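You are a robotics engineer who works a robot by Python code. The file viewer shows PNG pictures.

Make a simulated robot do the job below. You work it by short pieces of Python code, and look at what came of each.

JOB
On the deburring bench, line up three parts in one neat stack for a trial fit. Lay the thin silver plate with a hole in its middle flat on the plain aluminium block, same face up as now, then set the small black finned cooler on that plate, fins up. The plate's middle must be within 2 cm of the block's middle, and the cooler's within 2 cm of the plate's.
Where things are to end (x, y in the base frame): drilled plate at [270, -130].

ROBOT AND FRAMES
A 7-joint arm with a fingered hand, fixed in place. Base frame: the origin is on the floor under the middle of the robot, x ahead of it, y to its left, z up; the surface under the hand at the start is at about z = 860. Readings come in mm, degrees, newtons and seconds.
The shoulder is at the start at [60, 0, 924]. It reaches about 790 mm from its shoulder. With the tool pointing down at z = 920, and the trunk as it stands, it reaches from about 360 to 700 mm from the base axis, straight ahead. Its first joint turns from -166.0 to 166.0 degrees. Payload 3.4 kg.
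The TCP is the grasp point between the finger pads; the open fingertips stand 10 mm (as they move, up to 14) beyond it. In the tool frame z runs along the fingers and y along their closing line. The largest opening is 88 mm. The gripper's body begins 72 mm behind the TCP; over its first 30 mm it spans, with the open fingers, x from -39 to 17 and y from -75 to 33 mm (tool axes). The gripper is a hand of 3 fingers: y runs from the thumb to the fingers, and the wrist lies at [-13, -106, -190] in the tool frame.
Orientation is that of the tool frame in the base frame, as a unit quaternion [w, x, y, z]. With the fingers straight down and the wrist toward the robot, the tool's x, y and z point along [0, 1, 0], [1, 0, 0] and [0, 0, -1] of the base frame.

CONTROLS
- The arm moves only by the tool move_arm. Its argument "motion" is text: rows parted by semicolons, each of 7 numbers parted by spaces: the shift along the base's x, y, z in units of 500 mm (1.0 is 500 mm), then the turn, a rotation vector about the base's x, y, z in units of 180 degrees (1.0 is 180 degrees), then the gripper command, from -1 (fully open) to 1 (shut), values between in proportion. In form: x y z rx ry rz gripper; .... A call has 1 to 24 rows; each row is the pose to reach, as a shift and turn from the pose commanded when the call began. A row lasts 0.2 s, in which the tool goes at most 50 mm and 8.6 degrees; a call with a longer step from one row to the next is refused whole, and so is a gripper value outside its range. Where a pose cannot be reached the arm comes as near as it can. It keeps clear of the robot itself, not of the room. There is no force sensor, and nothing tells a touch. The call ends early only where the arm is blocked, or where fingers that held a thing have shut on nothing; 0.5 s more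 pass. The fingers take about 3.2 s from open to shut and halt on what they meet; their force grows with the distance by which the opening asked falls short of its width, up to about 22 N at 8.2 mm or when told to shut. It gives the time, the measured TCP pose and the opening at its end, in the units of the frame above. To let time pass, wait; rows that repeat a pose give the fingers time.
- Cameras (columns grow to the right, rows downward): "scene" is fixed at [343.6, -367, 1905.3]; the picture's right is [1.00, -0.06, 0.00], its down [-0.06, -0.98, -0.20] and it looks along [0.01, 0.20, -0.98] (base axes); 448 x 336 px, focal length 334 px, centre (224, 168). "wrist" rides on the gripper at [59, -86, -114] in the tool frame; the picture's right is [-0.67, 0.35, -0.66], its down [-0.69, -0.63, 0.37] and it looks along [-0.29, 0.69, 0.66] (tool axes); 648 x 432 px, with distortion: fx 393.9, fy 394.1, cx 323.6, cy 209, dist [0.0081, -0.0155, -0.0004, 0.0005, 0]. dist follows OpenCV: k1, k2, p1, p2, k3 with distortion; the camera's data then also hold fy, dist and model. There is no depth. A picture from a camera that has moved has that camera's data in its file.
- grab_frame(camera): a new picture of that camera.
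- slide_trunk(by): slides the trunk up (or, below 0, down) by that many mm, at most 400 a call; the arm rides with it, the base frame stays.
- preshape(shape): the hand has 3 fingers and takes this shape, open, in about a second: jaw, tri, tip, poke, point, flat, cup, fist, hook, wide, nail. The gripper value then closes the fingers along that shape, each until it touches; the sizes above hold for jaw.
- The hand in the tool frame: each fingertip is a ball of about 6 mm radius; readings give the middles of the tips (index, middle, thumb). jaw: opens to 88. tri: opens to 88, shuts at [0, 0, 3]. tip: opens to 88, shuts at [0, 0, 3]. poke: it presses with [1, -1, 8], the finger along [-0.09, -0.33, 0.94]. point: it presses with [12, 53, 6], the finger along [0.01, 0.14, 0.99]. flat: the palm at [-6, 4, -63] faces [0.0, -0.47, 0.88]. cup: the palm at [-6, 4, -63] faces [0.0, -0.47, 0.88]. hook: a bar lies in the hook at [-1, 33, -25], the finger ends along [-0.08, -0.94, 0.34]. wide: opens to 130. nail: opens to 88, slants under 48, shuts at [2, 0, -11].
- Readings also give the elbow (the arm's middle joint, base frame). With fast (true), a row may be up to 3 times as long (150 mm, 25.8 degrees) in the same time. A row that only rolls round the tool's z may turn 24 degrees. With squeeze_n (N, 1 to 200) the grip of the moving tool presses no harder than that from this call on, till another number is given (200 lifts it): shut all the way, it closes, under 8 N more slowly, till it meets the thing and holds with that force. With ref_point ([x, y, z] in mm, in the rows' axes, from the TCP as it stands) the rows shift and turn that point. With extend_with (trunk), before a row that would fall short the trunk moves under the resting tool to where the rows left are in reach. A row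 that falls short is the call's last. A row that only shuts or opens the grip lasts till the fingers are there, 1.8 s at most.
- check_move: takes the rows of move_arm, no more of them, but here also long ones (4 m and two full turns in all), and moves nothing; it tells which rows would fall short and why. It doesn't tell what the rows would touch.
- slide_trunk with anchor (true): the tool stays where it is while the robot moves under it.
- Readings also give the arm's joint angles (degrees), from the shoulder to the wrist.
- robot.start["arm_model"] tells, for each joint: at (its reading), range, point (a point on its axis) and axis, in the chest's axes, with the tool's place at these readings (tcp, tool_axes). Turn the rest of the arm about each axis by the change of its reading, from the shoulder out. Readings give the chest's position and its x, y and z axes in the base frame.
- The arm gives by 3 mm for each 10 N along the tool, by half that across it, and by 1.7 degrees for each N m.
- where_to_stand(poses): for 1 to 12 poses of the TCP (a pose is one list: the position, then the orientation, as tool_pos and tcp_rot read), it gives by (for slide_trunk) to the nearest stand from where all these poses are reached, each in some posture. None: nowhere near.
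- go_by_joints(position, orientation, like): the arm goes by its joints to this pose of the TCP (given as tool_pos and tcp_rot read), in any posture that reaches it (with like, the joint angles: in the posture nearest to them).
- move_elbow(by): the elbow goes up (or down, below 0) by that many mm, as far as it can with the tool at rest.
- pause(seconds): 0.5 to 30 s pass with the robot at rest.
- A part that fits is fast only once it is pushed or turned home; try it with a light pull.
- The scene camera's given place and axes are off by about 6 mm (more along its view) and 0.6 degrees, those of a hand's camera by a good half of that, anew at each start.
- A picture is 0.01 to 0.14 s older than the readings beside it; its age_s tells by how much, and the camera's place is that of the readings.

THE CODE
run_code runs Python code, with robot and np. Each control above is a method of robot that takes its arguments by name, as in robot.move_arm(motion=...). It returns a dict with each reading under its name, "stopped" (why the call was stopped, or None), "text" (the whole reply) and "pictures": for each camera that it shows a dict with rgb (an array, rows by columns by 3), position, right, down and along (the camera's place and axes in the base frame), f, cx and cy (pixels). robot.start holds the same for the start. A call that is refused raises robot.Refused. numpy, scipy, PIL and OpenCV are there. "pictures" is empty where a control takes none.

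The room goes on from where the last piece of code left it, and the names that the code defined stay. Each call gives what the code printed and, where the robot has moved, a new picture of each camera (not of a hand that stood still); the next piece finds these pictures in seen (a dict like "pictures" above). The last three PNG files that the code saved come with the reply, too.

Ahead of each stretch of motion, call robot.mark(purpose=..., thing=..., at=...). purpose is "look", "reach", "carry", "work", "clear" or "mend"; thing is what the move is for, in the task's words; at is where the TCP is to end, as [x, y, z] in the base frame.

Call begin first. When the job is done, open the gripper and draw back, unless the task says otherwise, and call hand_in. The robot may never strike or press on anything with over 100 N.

Request:
begin()

```text
The code runs in /workdir/runs/start0.
time: 0.0
tool_pos: [207.6, -241.7, 1136.6]
tcp_rot: [0.0, 0.707, 0.707, 0.0]
finger_gap: 87.4
shape: jaw
fingertips: [[5.4, 48.6, 1.6], [-8.9, 49.3, 3.1], [0.5, -50.0, 1.2]]
joint angles: [27.9, -16.9, -37.5, 81.6, 23.2, 94.9, -60.1]
elbow: [3.7, 3.7, 1183.2]
trunk travel left (down, up): [-397.0, 193.0]
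chest position: [-0.6, 0.4, 923.7]
chest axes: [[1.0, -0.0004, 0.0009], [0.0004, 1.0, -0.0002], [-0.0009, 0.0002, 1.0]]
at 0 s; pictures: scene, wrist
```

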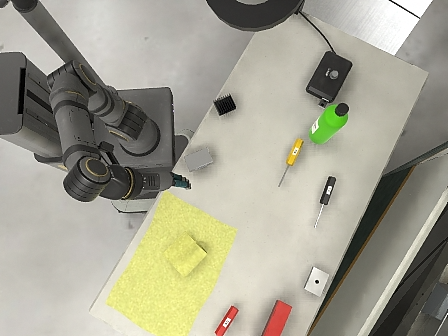

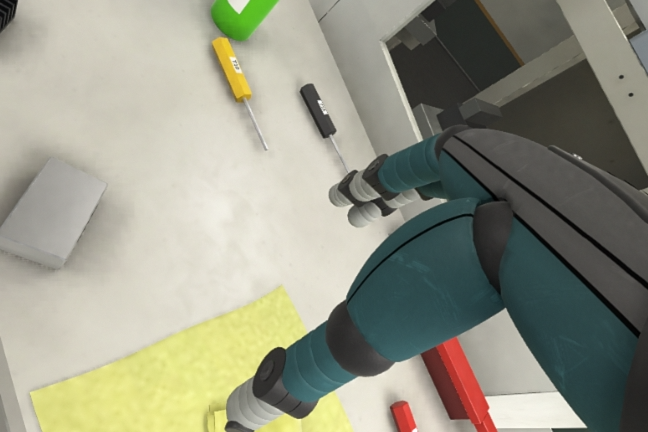

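```python
from PIL import Image
import json
S=robot.start
print(S.keys())
for k,v in S['pictures'].items():
    print(k,{a:b for a,b in v.items() if a!='rgb'})
print(S['arm_model'])
sc=S['pictures']['scene']['rgb']
Image.fromarray(sc).resize((1344,1008),Image.LANCZOS).save('scene.png')
def crop(img,box,s,name):
    Image.fromarray(img).crop(box).resize((int((box[2]-box[0])*s),int((box[3]-box[1])*s)),Image.BICUBIC).save(name)
crop(sc,(170,80,260,190),9,'a.png')
crop(sc,(285,250,355,315),14,'b.png')
```

```text
dict_keys(['stopped', 'text', 'time', 'tool_pos', 'tcp_rot', 'finger_gap', 'shape', 'fingertips', 'joint angles', 'elbow', 'trunk travel left (down, up)', 'chest position', 'chest axes', 'pictures', 'arm_model'])
scene {'position': array([ 343.6, -367. , 1905.3]), 'right': array([ 0.998 , -0.0636,  0.    ]), 'down': array([-0.0623, -0.9776, -0.2012]), 'along': array([ 0.0128,  0.2008, -0.9795]), 'f': 333.7, 'cx': 224.0, 'cy': 168.0, 'age_s': 0.024}
wrist {'position': array([ 122.6, -182.5, 1250.3]), 'right': array([ 0.3478, -0.6697,  0.6561]), 'down': array([-0.6297, -0.6854, -0.3658]), 'along': array([ 0.6947, -0.2858, -0.6601]), 'f': 393.9, 'cx': 323.6, 'cy': 209.0, 'fy': 394.1, 'dist': array([ 0.0081, -0.0155, -0.0004,  0.0005,  0.    ]), 'model': 'radial', 'age_s': 0.044}
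{'at': [27.86, -16.86, -37.49, 81.61, 23.17, 94.91, -60.07], 'range': [[-164.0, 164.0], [-84.0, 118.0], [-147.0, 147.0], [2.0, 147.0], [-164.0, 164.0], [-115.0, 115.0], [-172.0, 172.0]], 'point': [[60.7, -0.2, -153.2], [60.9, -0.2, 0.3], [40.9, 10.4, 75.1], [7.6, 4.4, 257.4], [31.3, -72.4, 325.2], [104.4, -254.8, 402.7], [146.4, -254.8, 346.7]], 'axis': [[-0.0009, 0.0002, -1.0], [0.4673, 0.8841, -0.0002], [-0.2556, 0.1353, 0.9573], [0.8859, 0.4293, 0.1758], [0.3458, -0.8636, 0.3668], [0.6927, 0.4986, 0.5211], [0.6011, 0.0002, -0.7992]], 'slides': [False, False, False, False, False, False, False], 'tcp': [210.1, -242.0, 212.7], 'tool_axes': [[0.0002, 1.0, 0.0004], [1.0, -0.0002, -0.0009], [-0.0009, 0.0004, -1.0]]}
at 0 s; pictures: scene.png, a.png, b.png
```

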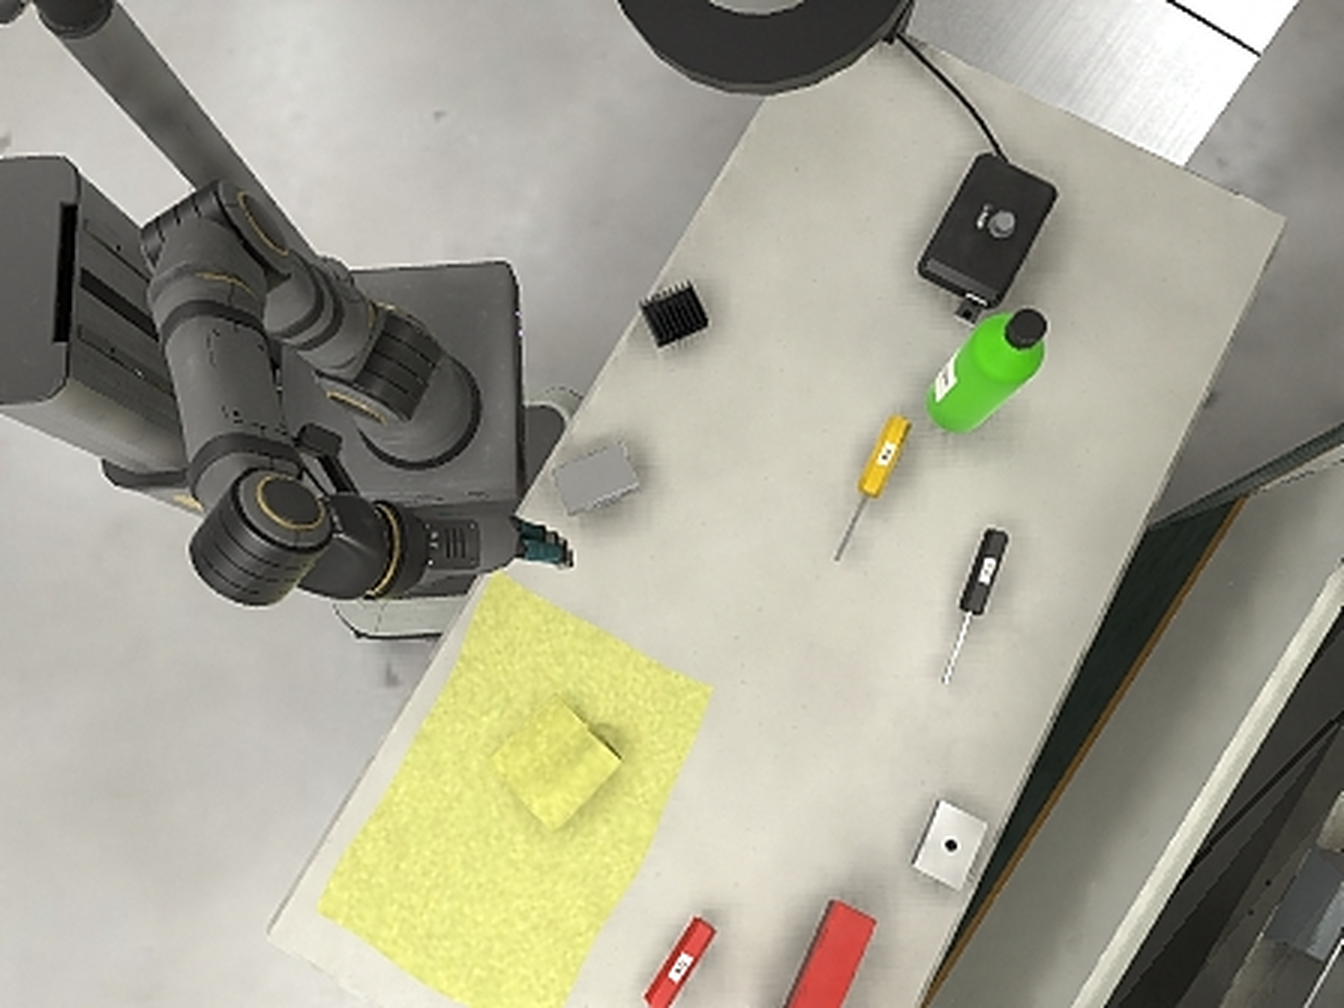

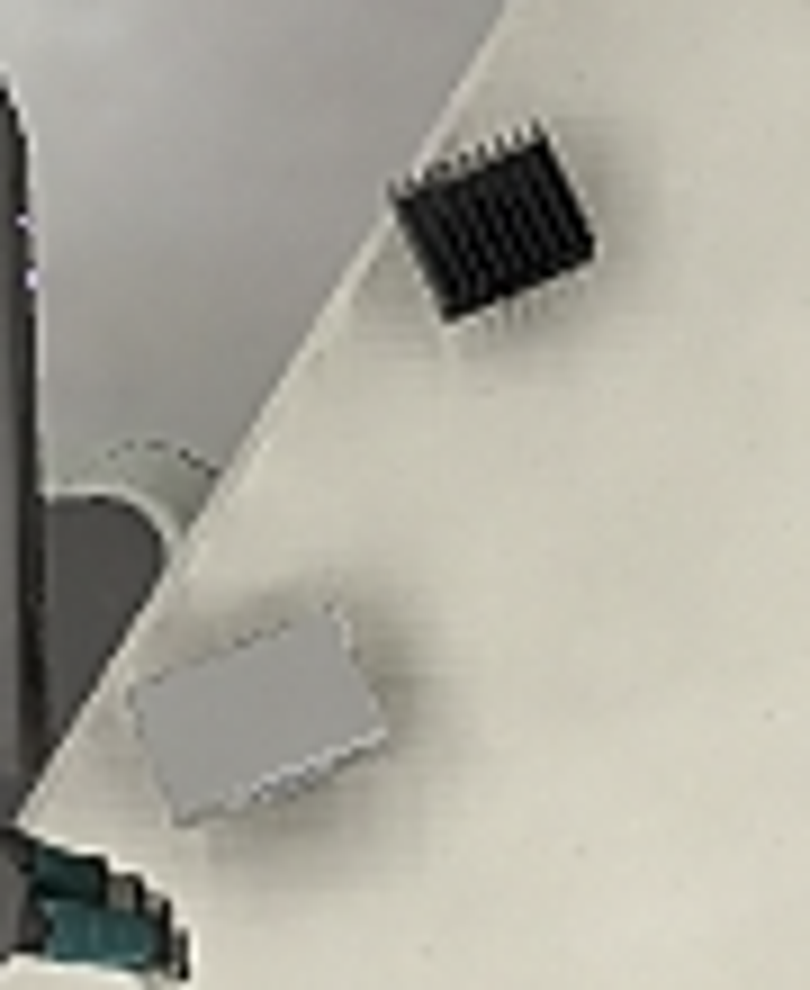

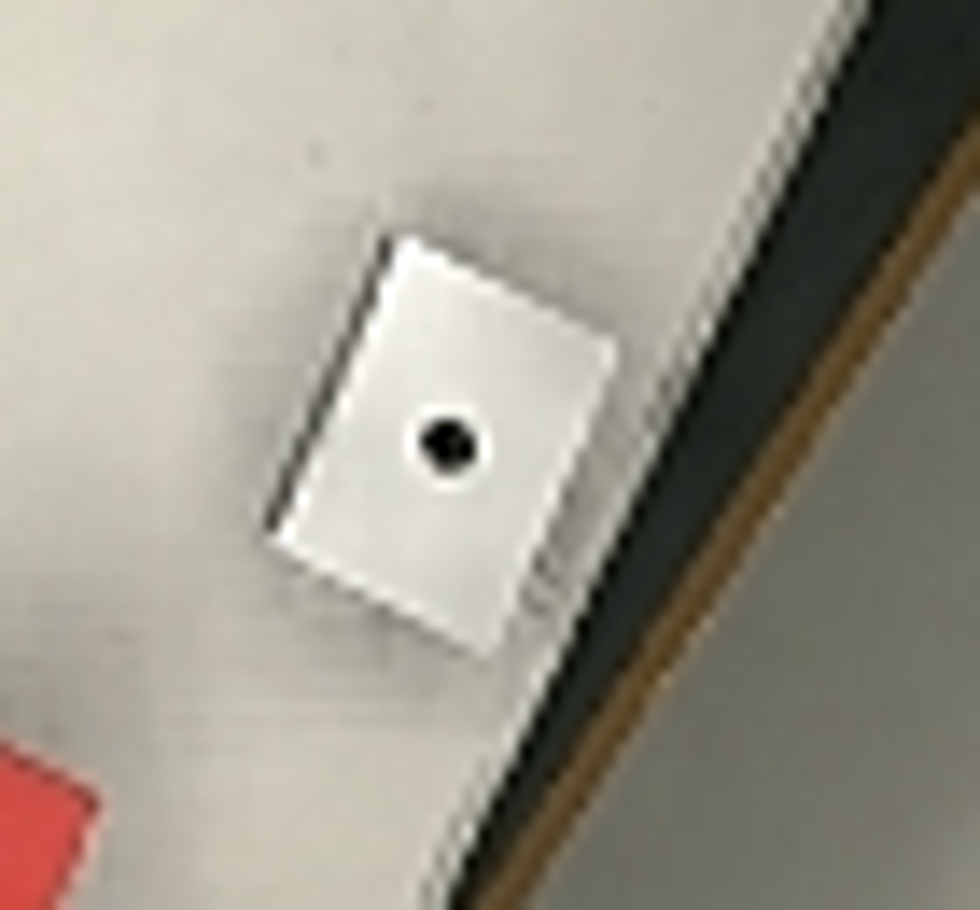

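```python
import cv2
from scipy.spatial.transform import Rotation as Rot, Slerp
np.set_printoptions(precision=1,suppress=True,linewidth=150)
def KD(c):
    K=np.array([[c['f'],0,c['cx']],[0,c.get('fy',c['f']),c['cy']],[0,0,1.]])
    return K,np.array(c.get('dist',np.zeros(5)),float)
def ray(c,u,v):
    K,D=KD(c)
    x,y=cv2.undistortPoints(np.array([[[u,v]]],float),K,D)[0,0]
    d=x*np.array(c['right'])+y*np.array(c['down'])+np.array(c['along'])
    return np.array(c['position']),d/np.linalg.norm(d)
def onz(c,u,v,z):
    o,d=ray(c,u,v); return o+d*(z-o[2])/d[2]
def proj(c,P):
    K,D=KD(c)
    P=np.atleast_2d(P)-np.array(c['position'])
    Q=np.stack([P@c['right'],P@c['down'],P@c['along']],1)
    return cv2.projectPoints(Q,np.zeros(3),np.zeros(3),K,D)[0][:,0]
def tri(obs):
    A=np.zeros((3,3));b=np.zeros(3);L=[]
    for c,u,v in obs:
        o,d=ray(c,u,v);M=np.eye(3)-np.outer(d,d);A+=M;b+=M@o;L.append((M,o))
    p=np.linalg.solve(A,b)
    return p,[round(float(np.linalg.norm(M@(p-o))),1) for M,o in L]
C0=S['pictures']['scene'];W0=S['pictures']['wrist']
pl=[(285+x/14,250+y/14) for x,y in [(402,230),(620,345),(490,657),(274,540),(448,444)]]
bl=[(170+x/9,80+y/9) for x,y in [(128,690),(330,605),(385,725),(178,822)]]
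co=[(170+x/9,80+y/9) for x,y in [(388,188),(540,122),(598,255),(447,325)]]
for n,pts,z in (('plate',pl,870),('block',bl,885),('cooler',co,880)):
    P=np.array([onz(C0,*p,z) for p in pts]);print(n);print(P,P[:4].mean(0));print([np.linalg.norm(P[i]-P[(i+1)%4]).round(1) for i in range(4)])
crop(W0['rgb'],(0,140,130,290),7,'a.png')
```

```text
plate
[[ 605.4 -471.3  870. ]
 [ 648.9 -497.6  870. ]
 [ 613.7 -558.2  870. ]
 [ 571.1 -532.1  870. ]
 [ 610.  -515.2  870. ]] [ 609.8 -514.8  870. ]
[np.float64(50.8), np.float64(70.0), np.float64(49.9), np.float64(69.8)]
block
[[ 234.5 -113.6  885. ]
 [ 306.5  -87.4  885. ]
 [ 323.3 -131.8  885. ]
 [ 249.9 -161.6  885. ]] [ 278.5 -123.6  885. ]
[np.float64(76.7), np.float64(47.5), np.float64(79.3), np.float64(50.5)]
cooler
[[335.7  69.2 880. ]
 [392.6  91.3 880. ]
 [410.1  38.6 880. ]
 [353.9  15.4 880. ]] [373.1  53.6 880. ]
[np.float64(61.0), np.float64(55.5), np.float64(60.8), np.float64(56.8)]
at 0 s; pictures: a.png
```

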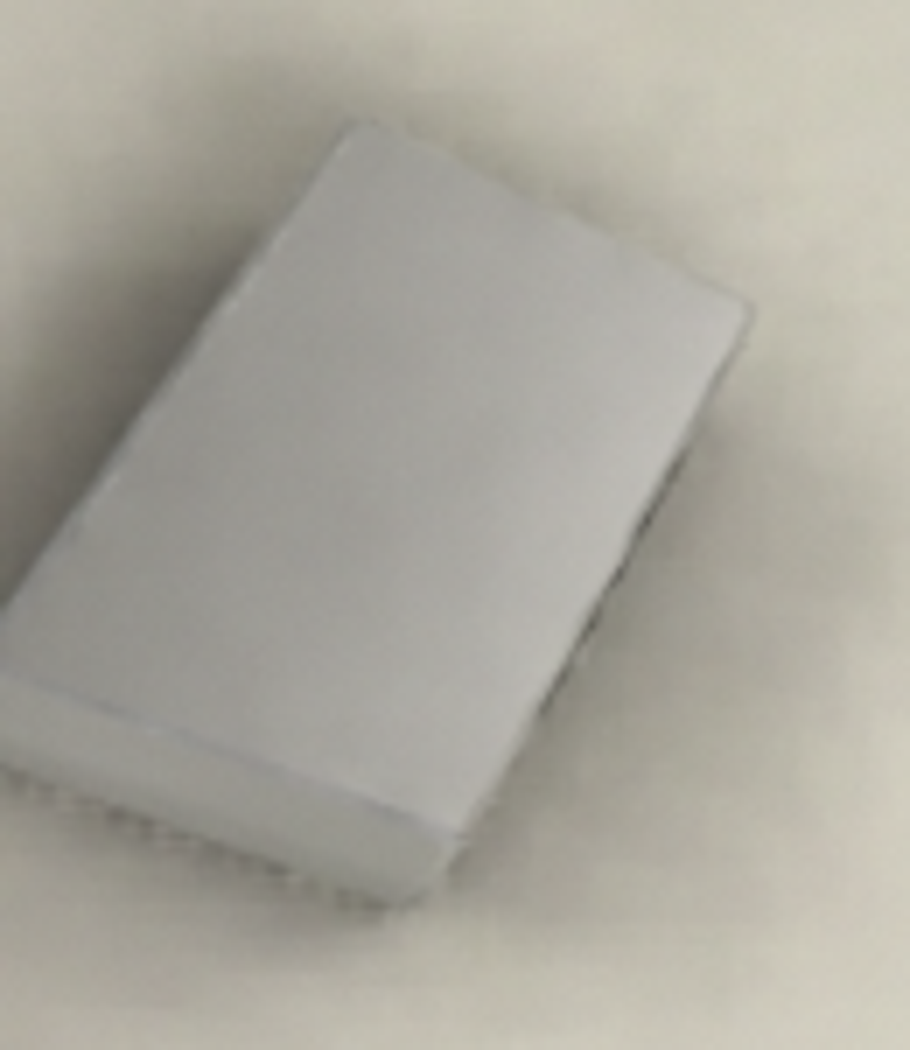

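```python
blw=[(x/7-.5,140+y/7-.5) for x,y in [(-25,665),(355,115),(757,303),(455,835)]]
for a,b in zip(bl,blw):
    print(tri([(C0,a[0]-.5,a[1]-.5),(W0,*b)]))
for z in (880,885,890,895):
    P=np.array([onz(W0,*p,z) for p in blw]);print(z,P[:,:2].ravel(),P.mean(0),[np.linalg.norm(P[i]-P[(i+1)%4]).round(1) for i in range(4)])
print(onz(W0,410/7-.5,140+910/7-.5,860))
# screwdriver tip, cloth corners
print(tri([(C0,837/3-.5,560/3-.5),(W0,267,150)]))
print(tri([(C0,713/3-.5,687/3-.5),(W0,283,285)]))
print(tri([(C0,497/3-.5,572/3-.5),(W0,31,392)]))
def Rdown(yaw,tilt=0):
    # yaw: direction of tool y (thumb->fingers) in base
    y=np.array([np.cos(np.radians(yaw)),np.sin(np.radians(yaw)),0]);z=np.array([0,0,-1.]);x=np.cross(y,z)
    return Rot.from_matrix(np.stack([x,y,z],1))*Rot.from_euler('x',tilt,degrees=True)
def q(R):
    x,y,z,w=R.as_quat();return [float(w),float(x),float(y),float(z)]
def Rq(qq): return Rot.from_quat([qq[1],qq[2],qq[3],qq[0]])
for nm,p,yaw in (('plate',[608,-514,868],-31),('block a',[273,-126,900],-69),('block b',[273,-126,900],111),('block c',[273,-126,900],21),('cool a',[370,52,875],21),('cool b',[370,52,875],-69)):
    print(nm,robot.where_to_stand(poses=[p+q(Rdown(yaw))])['text'])
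```

```text
(array([ 232.2, -112.2,  880. ]), [1.6, 1.6])
(array([305.1, -88.6, 889. ]), [1.8, 1.8])
(array([ 321.5, -133.8,  889.1]), [2.7, 2.7])
(array([ 247.9, -159.8,  881.6]), [0.6, 0.6])
880 [ 231.9 -113.8  309.3  -88.2  325.7 -135.3  248.2 -160.3] [ 278.8 -124.4  880. ] [np.float64(81.6), np.float64(49.9), np.float64(81.4), np.float64(49.3)]
885 [ 230.4 -114.7  306.8  -89.5  322.9 -136.   246.5 -160.6] [ 276.7 -125.2  885. ] [np.float64(80.5), np.float64(49.2), np.float64(80.3), np.float64(48.6)]
890 [ 228.9 -115.7  304.3  -90.8  320.2 -136.6  244.8 -160.9] [ 274.5 -126.   890. ] [np.float64(79.4), np.float64(48.5), np.float64(79.2), np.float64(47.9)]
895 [ 227.4 -116.6  301.8  -92.   317.4 -137.3  243.1 -161.2] [ 272.4 -126.8  895. ] [np.float64(78.3), np.float64(47.9), np.float64(78.1), np.float64(47.3)]
[ 244.9 -162.1  860. ]
(array([ 522.4, -226.8,  873.1]), [2.9, 2.9])
(array([ 383.5, -348.1,  865.6]), [3.2, 3.2])
(array([ 165.8, -212.8,  856.2]), [1.6, 1.6])
plate by: None
block a by: 0.0
block b by: 0.0
block c by: 0.0
cool a by: 0.0
cool b by: 0.0
at 0 s; pictures: scene, wrist
```

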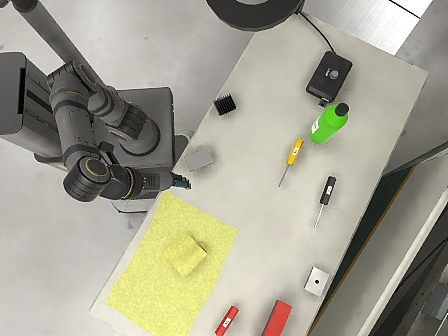

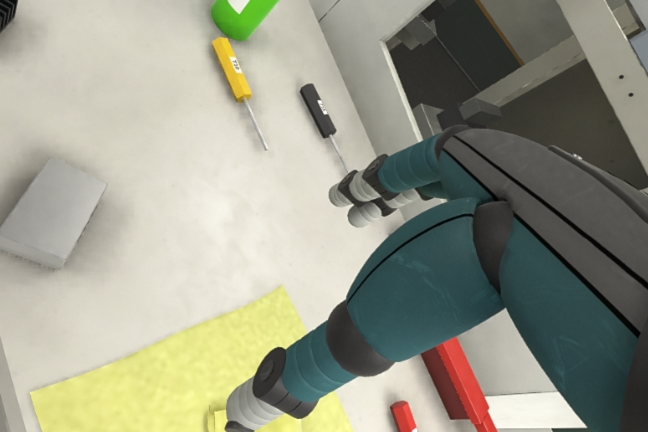

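```python
cmd={'p':np.array(S['tool_pos'],float),'R':Rdown(0),'g':-1.0}
def rows_for(poses):
    out=[]
    for p,R,g in poses:
        d=(np.array(p)-cmd['p'])/500; r=(R*cmd['R'].inv()).as_rotvec()/np.pi
        out.append(' '.join('%.5f'%v for v in [*d,*r,np.clip(g,-1,1)]))
    return '; '.join(out)
def show(r):
    print({k:r[k] for k in ('stopped','time','tool_pos','tcp_rot','finger_gap','fingertips','joint angles','elbow','chest position') if k in r})
    print('cmd',cmd['p'],'err',np.array(r['tool_pos'])-cmd['p'],'rot err',np.degrees((Rq(r['tcp_rot'])*cmd['R'].inv()).as_rotvec()))
log=[]
def go(poses,**kw):
    r=robot.move_arm(motion=rows_for(poses),**kw)
    cmd['p']=np.array(poses[-1][0],float);cmd['R']=poses[-1][1];cmd['g']=poses[-1][2]
    show(r);log.append(r);return r
def path(ctrl,R1=None,g1=None,n=None,step=42,dang=7.5,ease=True,rspan=(0,1),gspan=(0,1)):
    # Bezier from the commanded pose through control points, eased
    R0=cmd['R'];R1=R1 if R1 is not None else R0;g0=cmd['g'];g1=g0 if g1 is None else g1
    P=np.array([cmd['p']]+[np.array(c,float) for c in ctrl])
    from scipy.special import comb
    t=np.linspace(0,1,400);k=len(P)-1
    B=sum(comb(k,i)*((1-t)**(k-i)*t**i)[:,None]*P[i] for i in range(k+1))
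    s=np.r_[0,np.cumsum(np.linalg.norm(np.diff(B,axis=0),axis=1))];L=s[-1];s=s/max(L,1e-9)
    rv=(R1*R0.inv()).as_rotvec()
    for m in ([n] if n else range(1,60)):
        u=np.arange(m+1)/m
        if ease: u=0.4*u+0.6*(3*u*u-2*u**3)
        pts=np.stack([np.interp(u,s,B[:,j]) for j in range(3)],1)
        ur=np.clip((u-rspan[0])/(rspan[1]-rspan[0]),0,1);ug=np.clip((u-gspan[0])/(gspan[1]-gspan[0]),0,1)
        if n or (np.linalg.norm(np.diff(pts,axis=0),axis=1).max()<=step and np.diff(ur).max()*np.degrees(np.linalg.norm(rv))<=dang):break
    return [(pts[i],Rot.from_rotvec(rv*ur[i])*R0,g0+(g1-g0)*ug[i]) for i in range(1,m+1)]
tipP=np.array([12,53,6.])
for t in (8,12,16,20):
    R=Rdown(-44,-t);p=np.array([602,-508,868])-R.apply(tipP)
    print(t,p,robot.check_move(motion=rows_for([(p+[0,0,60],R,-1),(p,R,-1)]))['text'])
R=Rdown(-44,-16)
robot.mark(purpose='reach',thing='thin silver plate with a hole',at=[float(v) for v in np.array([602,-508,870])-R.apply(tipP)])
r=robot.preshape(shape='point');show(r)
```

```text
8 [ 555.3 -479.6  866.6] would fall short: row 1 (row 1: the arm is stretched; short by 17.0 mm and 2.0 degrees; another posture of the arm reaches the last pose; with extend_with the robot looks for a place from which the rows are in reach)
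fingertips at the last pose, as now bent (base frame): [[595.0, -510.0, 872.0], [586.0, -521.0, 871.0], [521.0, -445.0, 859.0]]
12 [ 555.5 -479.8  862.8] every row is in reach
fingertips at the last pose, as now bent (base frame): [[595.0, -510.0, 871.0], [586.0, -521.0, 871.0], [522.0, -446.0, 852.0]]
16 [ 555.8 -480.1  859.2] every row is in reach
fingertips at the last pose, as now bent (base frame): [[595.0, -510.0, 871.0], [586.0, -521.0, 870.0], [523.0, -447.0, 845.0]]
20 [ 556.4 -480.6  855.5] every row is in reach
fingertips at the last pose, as now bent (base frame): [[595.0, -510.0, 871.0], [586.0, -520.0, 870.0], [524.0, -448.0, 838.0]]
{'stopped': None, 'time': 1.6, 'tool_pos': [207.6, -241.4, 1136.5], 'tcp_rot': [0.0, 0.707, 0.707, 0.0], 'finger_gap': 0.1, 'fingertips': [[12.0, 56.6, -1.4], [-8.0, -7.1, -43.1], [14.6, 28.9, -24.0]], 'joint angles': [27.9, -17.0, -37.4, 81.7, 23.1, 94.8, -60.1], 'elbow': [3.7, 3.7, 1183.2], 'chest position': [-0.6, 0.4, 923.7]}
cmd [ 207.6 -241.7 1136.6] err [ 0.   0.3 -0.1] rot err [0. 0. 0.]
at 2 s; pictures: scene, wrist
```

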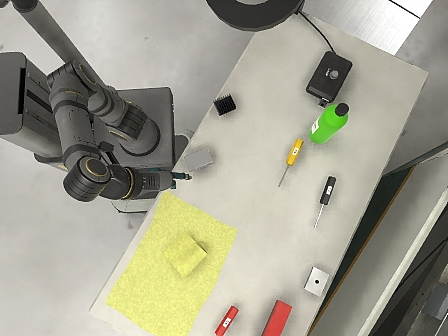

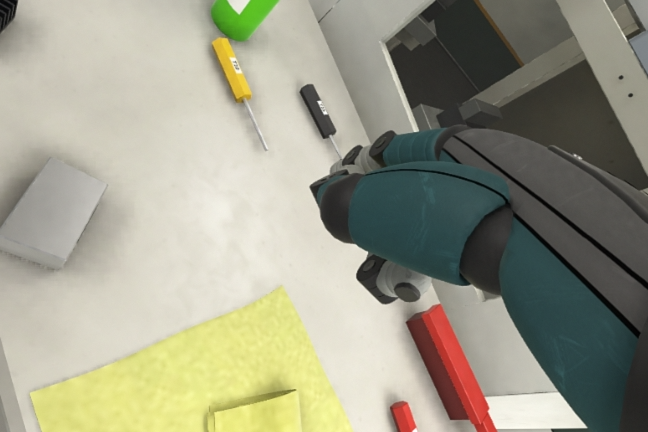

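```python
R0m=Rq(S['tcp_rot'])
camT={k:R0m.inv().apply(W0[k]) for k in ('right','down','along')};camT['position']=R0m.inv().apply(W0['position']-np.array(S['tool_pos']))
def wcam(p,R):
    c=dict(W0);c['position']=np.array(p)+R.apply(camT['position'])
    for k in ('right','down','along'):c[k]=R.apply(camT[k])
    return c
PL=np.array([onz(C0,p[0]-.5,p[1]-.5,870) for p in pl]);print(PL)
Rd=Rdown(-44,-14);pd=np.array([602,-508,870])-Rd.apply(tipP)
for off in ([0,0,30],[0,0,60],[0,0,100],[-30,20,60],[-40,20,50],[-40,0,60],[-60,30,80],[-30,0,40]):
    print(off,proj(wcam(pd+off,Rd),PL).ravel())
print(proj(wcam([0,0,0],Rot.identity()),np.array(r['fingertips'])))
```

```text
[[ 604.1 -469.8  870. ]
 [ 647.6 -496.1  870. ]
 [ 612.4 -556.7  870. ]
 [ 569.8 -530.6  870. ]
 [ 608.7 -513.7  870. ]]
[0, 0, 30] [222.7 203.7 243.3 142.  332.3 212.1 331.1 275.2 287.3 208. ]
[0, 0, 60] [184.9 236.1 210.6 172.8 299.  235.1 292.2 298.  251.5 234.9]
[0, 0, 100] [142.5 272.3 172.9 208.3 259.8 262.  247.4 324.3 210.4 265.8]
[-30, 20, 60] [206.4 190.6 226.1 141.1 304.1 201.  298.9 251.8 262.6 196.1]
[-40, 20, 50] [213.1 165.5 231.8 119.7 309.4 182.2 304.9 230.4 268.5 174.7]
[-40, 0, 60] [169.7 168.  196.1 119.6 281.2 184.7 272.  235.4 234.2 177.2]
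[-60, 30, 80] [190.7 170.  210.5 128.4 283.  184.1 275.4 227.3 243.1 177.6]
[-30, 0, 40] [195.7 161.7 219.3 111.5 305.7 181.  300.2 234.2 259.9 172.4]
[[338.8 175.7]
 [408.3 284.1]
 [351.3 187.2]]
at 2 s; pictures: none, as the robot has not moved
```

```python
h=pd+[-35,12,60]
P=path([[400,-390,1060],h],R1=Rd)
print(len(P),robot.check_move(motion=rows_for(P))['text'])
if 'every row' in robot.check_move(motion=rows_for(P))['text']:
    r=go(P)
```

```text
14 every row is in reach
fingertips at the last pose, as now bent (base frame): [[569.0, -497.0, 938.0], [504.0, -462.0, 964.0], [549.0, -473.0, 954.0]]
{'stopped': None, 'time': 5.2, 'tool_pos': [521.3, -468.8, 923.2], 'tcp_rot': [0.112, 0.914, 0.387, 0.047], 'finger_gap': 0.1, 'fingertips': [[11.6, 53.8, -0.4], [-8.1, -6.2, -48.3], [14.5, 25.9, -22.9]], 'joint angles': [28.3, 45.7, -36.5, 57.6, 45.1, 35.2, -25.7], 'elbow': [233.5, -116.3, 1089.5], 'chest position': [1.0, 0.1, 924.6]}
cmd [ 520.6 -467.9  923. ] err [ 0.7 -0.9  0.2] rot err [ 0.   0.1 -0.1]
at 5 s; pictures: scene, wrist
```

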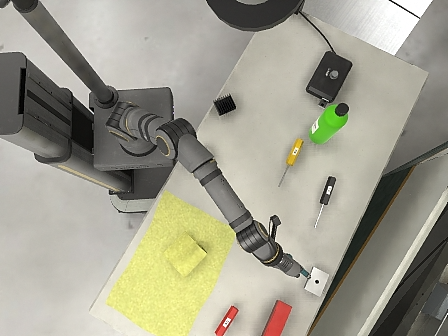

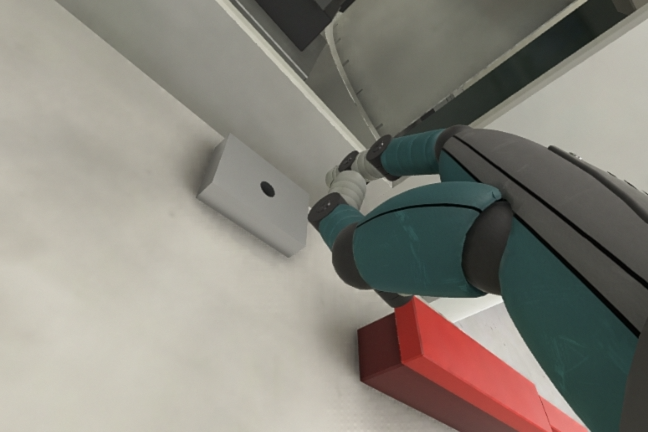

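```python
W1=seen['wrist'];C1=seen['scene']
def avg(cam,n=6):
    fs=[robot.grab_frame(camera=cam)['pictures'][cam] for _ in range(n)]
    c=dict(fs[-1]);c['rgb']=np.mean([f['rgb'].astype(float) for f in fs],0).round().astype(np.uint8);return c
def cropc(img,box,s,name,lo=None,hi=None):
    a=np.array(Image.fromarray(img).crop(box).resize((int((box[2]-box[0])*s),int((box[3]-box[1])*s)),Image.BICUBIC)).astype(float)
    lo=np.percentile(a,1) if lo is None else lo;hi=np.percentile(a,99.5) if hi is None else hi
    Image.fromarray(np.clip((a-lo)/(hi-lo)*255,0,255).astype(np.uint8)).save(name)
cropc(W1['rgb'],(185,120,335,270),7,'a.png',70,200)
cropc(C1['rgb'],(265,245,345,315),12,'b.png',0,255)
```

```text
at 5 s; pictures: a.png, b.png
```

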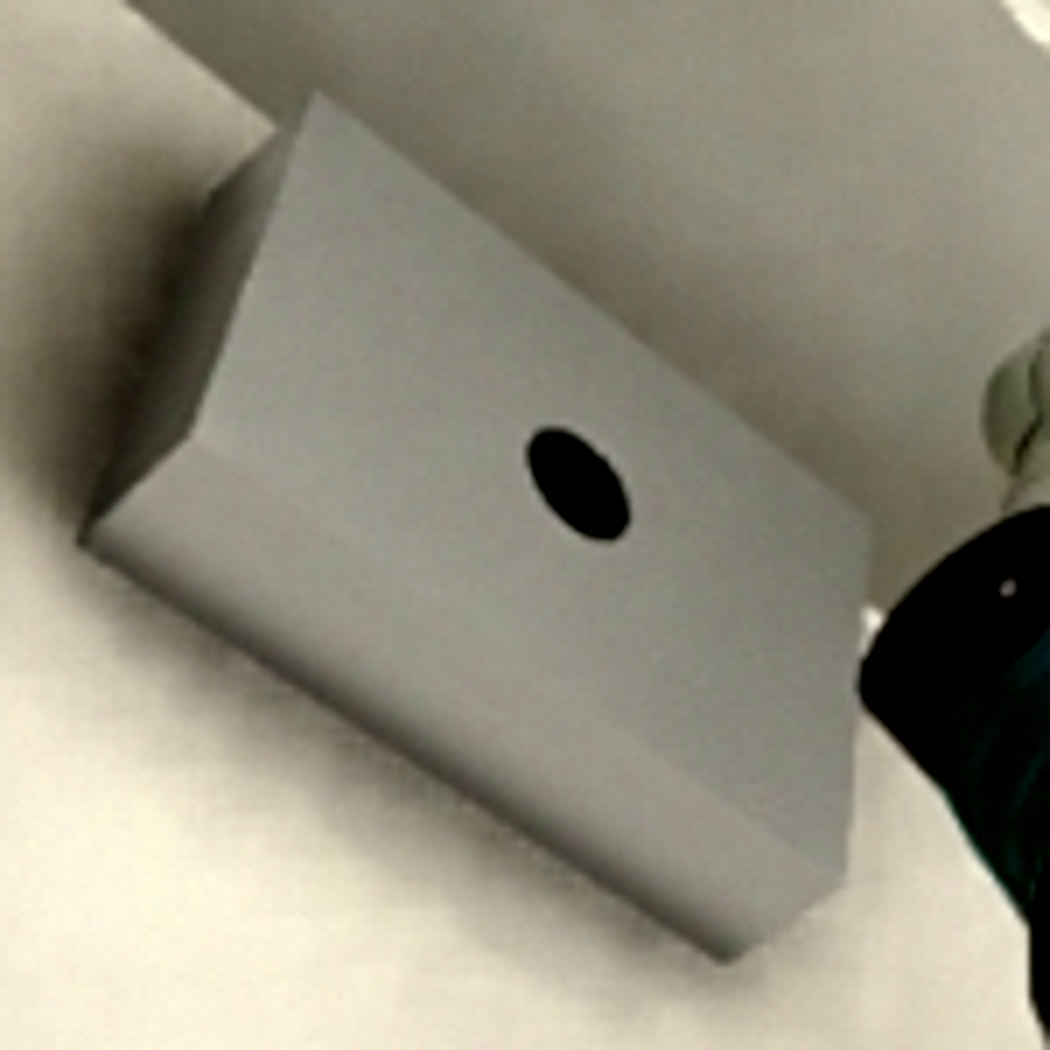

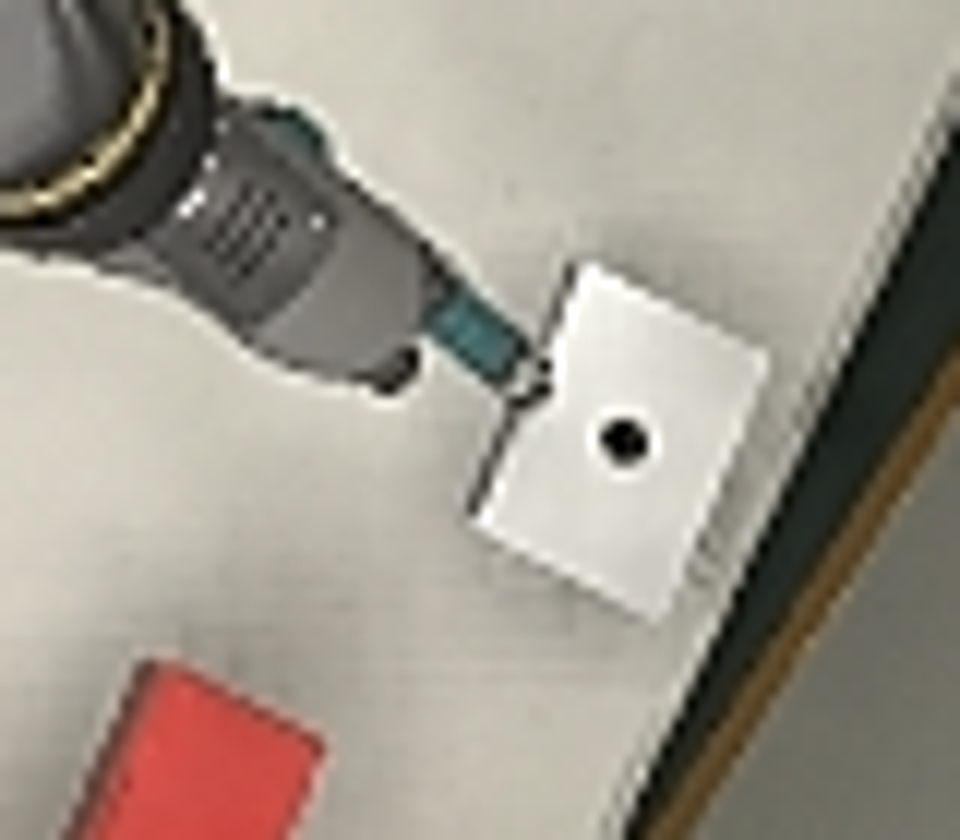

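```python
from scipy.optimize import least_squares
def px(box,s,pts): return np.array([(box[0]+x/s-.5,box[1]+y/s-.5) for x,y in pts])
def boxpts(cx,cy,yaw,a,b,z0,h,keys):
    e1=np.array([np.cos(np.radians(yaw)),np.sin(np.radians(yaw)),0]);e2=np.array([-e1[1],e1[0],0])
    return np.array([np.array([cx,cy,z0+h*k])+e1*a/2*i+e2*b/2*j for i,j,k in keys])
keys1=[(-1,1,1),(1,1,1),(1,-1,1),(-1,-1,1),(0,0,1),(-1,1,0),(-1,-1,0),(1,1,0)]
uv1=px((185,120),7,[(192,435),(316,90),(872,520),(845,882),(579,484),(80,542),(727,966),(208,192)])
for i in range(5): print(tri([(C0,pl[i][0]-.5,pl[i][1]-.5),(W1,*uv1[i])]))
for z0 in (855,860,865):
    f=least_squares(lambda x:(proj(W1,boxpts(*x[:5],z0,x[5],keys1))-uv1).ravel(),[608,-514,-31,50,70,12])
    print(z0,f.x,np.abs(f.fun).max())
```

```text
(array([ 597.7, -470.4,  883.9]), [3.5, 3.5])
(array([ 641.5, -496.8,  881.6]), [3.3, 3.3])
(array([ 606.5, -555.4,  883.1]), [2.8, 2.8])
(array([ 564. , -529.1,  884.4]), [2.8, 2.8])
(array([ 602.6, -513.4,  882.8]), [3.1, 3.1])
855 [ 609.5 -528.5  -29.8   52.1   73.3   16.6] 0.485013394191526
860 [ 605.5 -522.8  -29.8   50.5   71.    16.1] 0.48501342052509244
865 [ 601.5 -517.2  -29.8   48.8   68.7   15.6] 0.48501342398486713
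at 5 s; pictures: none, as the robot has not moved
```

```python
tipC=np.array([11.6,53.8,-0.4])
pd=np.array([597,-514,874.5+6])-Rd.apply(tipC)
robot.mark(purpose='reach',thing='thin silver plate with a hole',at=[float(v) for v in pd])
P=path([pd+[0,0,45],pd+[0,0,7]],step=22)+[(pd+[0,0,3],Rd,-1),(pd,Rd,-1)]
t=robot.check_move(motion=rows_for(P))['text'];print(len(P),t)
if 'every row' in t: r=go(P)
```

```text
6 every row is in reach
fingertips at the last pose, as now bent (base frame): [[597.0, -514.0, 880.0], [535.0, -480.0, 912.0], [577.0, -489.0, 896.0]]
{'stopped': None, 'time': 6.7, 'tool_pos': [552.8, -487.5, 867.8], 'tcp_rot': [0.112, 0.914, 0.386, 0.047], 'finger_gap': 0.1, 'fingertips': [[11.6, 53.8, -0.4], [-8.1, -6.2, -48.3], [14.5, 25.9, -22.9]], 'joint angles': [32.2, 58.5, -34.5, 44.9, 46.0, 33.6, -21.6], 'elbow': [250.1, -144.9, 1036.3], 'chest position': [0.9, 0.1, 924.6]}
cmd [ 551.5 -486.1  867.1] err [ 1.3 -1.4  0.7] rot err [ 0.   0.1 -0.2]
at 7 s; pictures: scene, wrist
```

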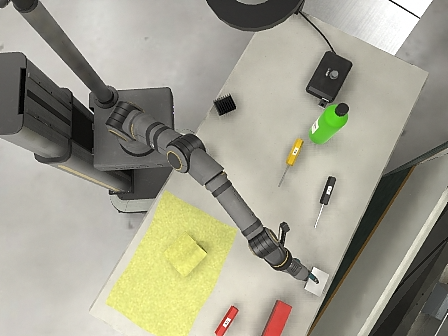

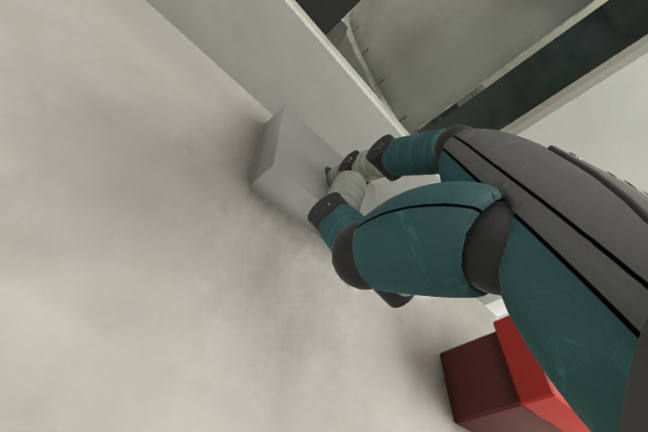

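```python
W2=seen['wrist'];C2=seen['scene']
cropc(W2['rgb'],(235,95,385,245),7,'a.png',50,180)
```

```text
at 7 s; pictures: a.png
```

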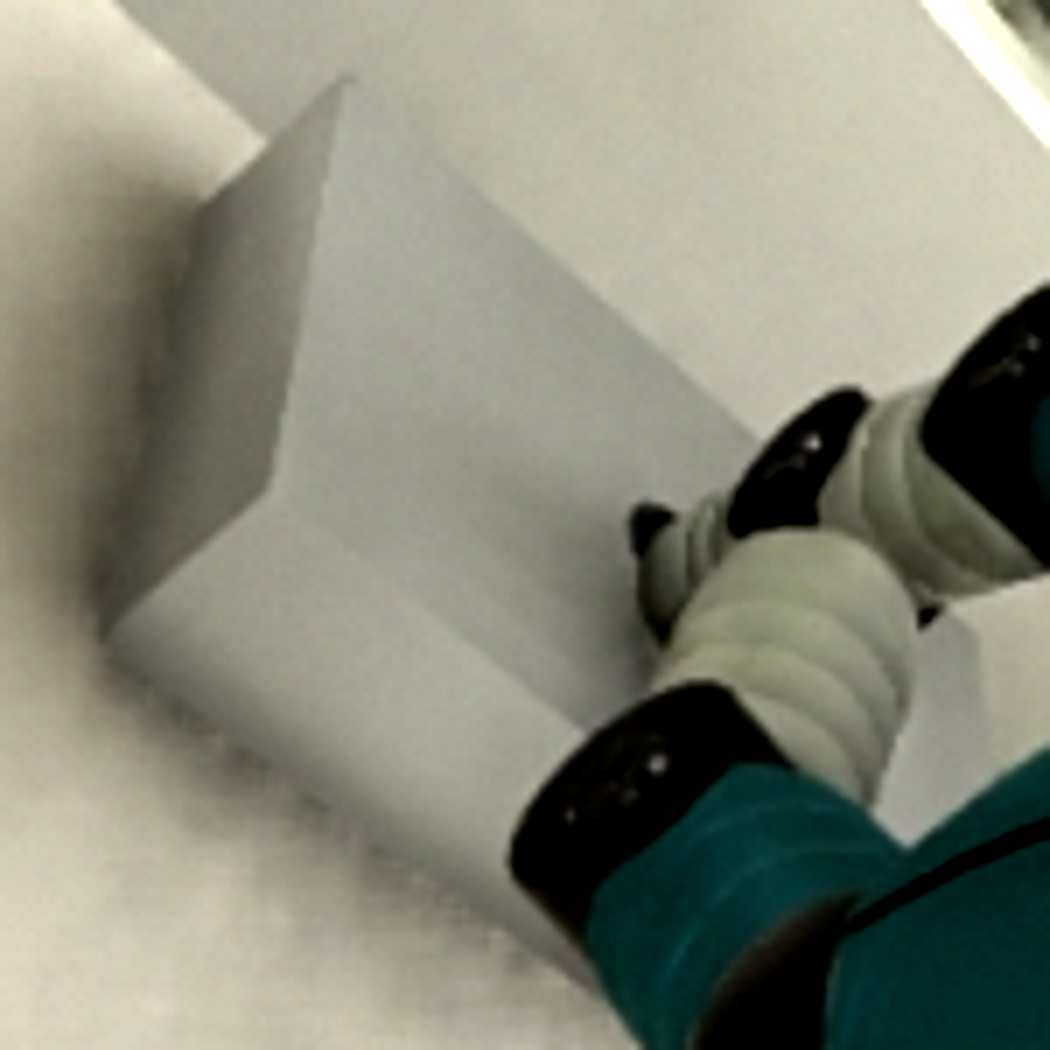

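```python
keys2=[(-1,1,1),(1,1,1),(1,-1,1),(-1,1,0),(1,1,0)]
uv2=px((235,95),7,[(270,487),(345,75),(975,630),(102,640),(198,210)])
f=least_squares(lambda x:np.r_[(proj(W1,boxpts(*x,keys1))-uv1).ravel(),(proj(W2,boxpts(*x,keys2))-uv2).ravel()],[608,-514,-31,50,70,860,16])
print(f.x,f.fun)
tp=np.array(r['tool_pos'])+Rq(r['tcp_rot']).apply(tipC);print(tp,(proj(W2,tp)+.5-[235,95])*7,(proj(W2,tp-[0,0,6])+.5-[235,95])*7)
th=np.array(r['tool_pos'])+Rq(r['tcp_rot']).apply(r['fingertips'][2]);print((proj(W2,th)+.5-[235,95])*7)
```

```text
[ 606.2 -523.4  -29.8   50.7   71.5  859.5   16.2] [ 0.1 -0.6 -0.4 -0.7 -0.5 -0.2  0.4 -0.1  0.  -0.4 -0.7 -0.5 -0.  -0.6  0.2 -0.6  0.4  1.1  0.2  0.1 -0.   0.9 -0.4  0.3  0.5  0.4]
[ 598.2 -515.5  881.2] [[719.3 609. ]] [[654.5 656.6]]
[[796.2 698. ]]
at 7 s; pictures: none, as the robot has not moved
```

```python
robot.mark(purpose='work',thing='thin silver plate with a hole',at=[float(v) for v in pd+[0,0,-3.5]])
r=go([(pd+[0,0,-3.5],Rd,-1)])
```

```text
{'stopped': None, 'time': 7.4, 'tool_pos': [553.6, -487.1, 866.4], 'tcp_rot': [0.114, 0.914, 0.387, 0.049], 'finger_gap': 0.1, 'fingertips': [[11.8, 53.7, -0.7], [-8.1, -6.2, -48.3], [14.5, 25.9, -22.9]], 'joint angles': [32.3, 58.5, -34.2, 45.3, 46.2, 32.9, -22.2], 'elbow': [250.1, -144.9, 1036.3], 'chest position': [0.7, 0.3, 924.6]}
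cmd [ 551.5 -486.1  863.6] err [ 2.1 -1.   2.8] rot err [-0.1 -0.2 -0.1]
at 7 s; pictures: scene, wrist
```

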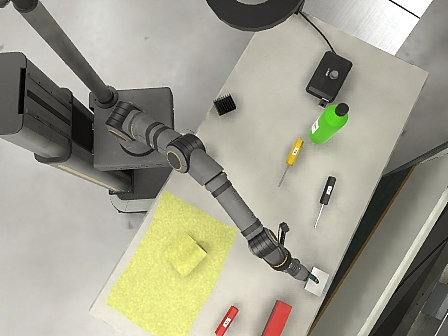

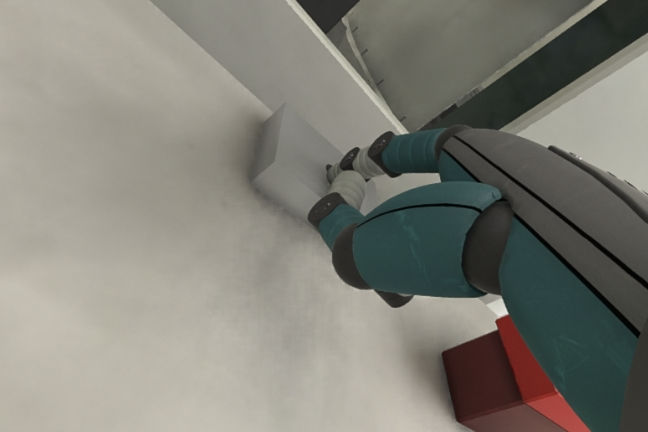

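```python
dirn=np.array([np.cos(np.radians(136)),np.sin(np.radians(136)),0])
for d in (100,120,140):
    print(d,robot.check_move(motion=rows_for([(np.array([606,-523,915])+dirn*d,Rdown(-30),-1),(np.array([606,-523,870])+dirn*d,Rdown(-30),-1)]))['text'].split('\n')[0])
p0=cmd['p'].copy()
robot.mark(purpose='work',thing='thin silver plate with a hole',at=[float(v) for v in p0+dirn*140])
r=go(path([p0+dirn*35],step=12))
```

```text
100 would fall short: row 1 (row 1: the arm is stretched; short by 17.0 mm and 5.0 degrees; another posture of the arm reaches the last pose; with extend_with the robot looks for a place from which the rows are in reach)
120 every row is in reach
140 every row is in reach
{'stopped': None, 'time': 8.9, 'tool_pos': [526.7, -462.4, 863.6], 'tcp_rot': [0.112, 0.914, 0.387, 0.047], 'finger_gap': 80.8, 'fingertips': [[11.8, 52.5, -0.2], [-8.1, -6.2, -48.3], [14.5, 25.9, -22.9]], 'joint angles': [28.6, 46.9, -30.6, 65.2, 47.4, 25.4, -31.0], 'elbow': [234.7, -114.6, 1079.8], 'chest position': [1.0, 0.1, 924.5]}
cmd [ 526.3 -461.8  863.6] err [ 0.4 -0.6  0. ] rot err [ 0.   0.1 -0.1]
at 9 s; pictures: scene, wrist
```

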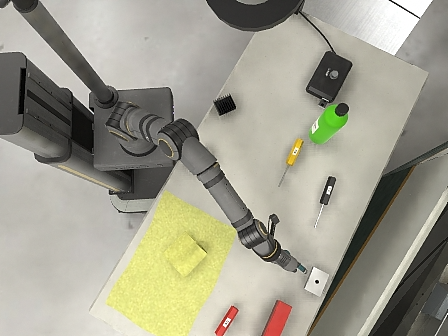

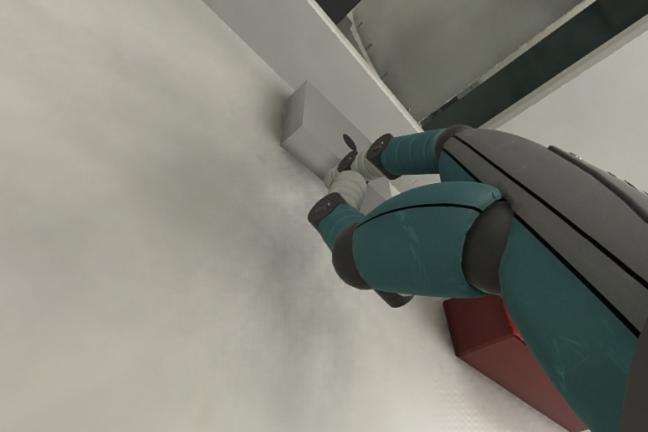

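```python
W3=seen['wrist'];C3=seen['scene']
cropc(W3['rgb'],(190,0,430,240),4.5,'a.png',50,220)
cropc(W1['rgb'],(30,0,430,300),3,'b.png',50,240)
cropc(C0['rgb'],(270,180,400,336),7,'c.png',0,255)
```

```text
at 9 s; pictures: a.png, b.png, c.png
```

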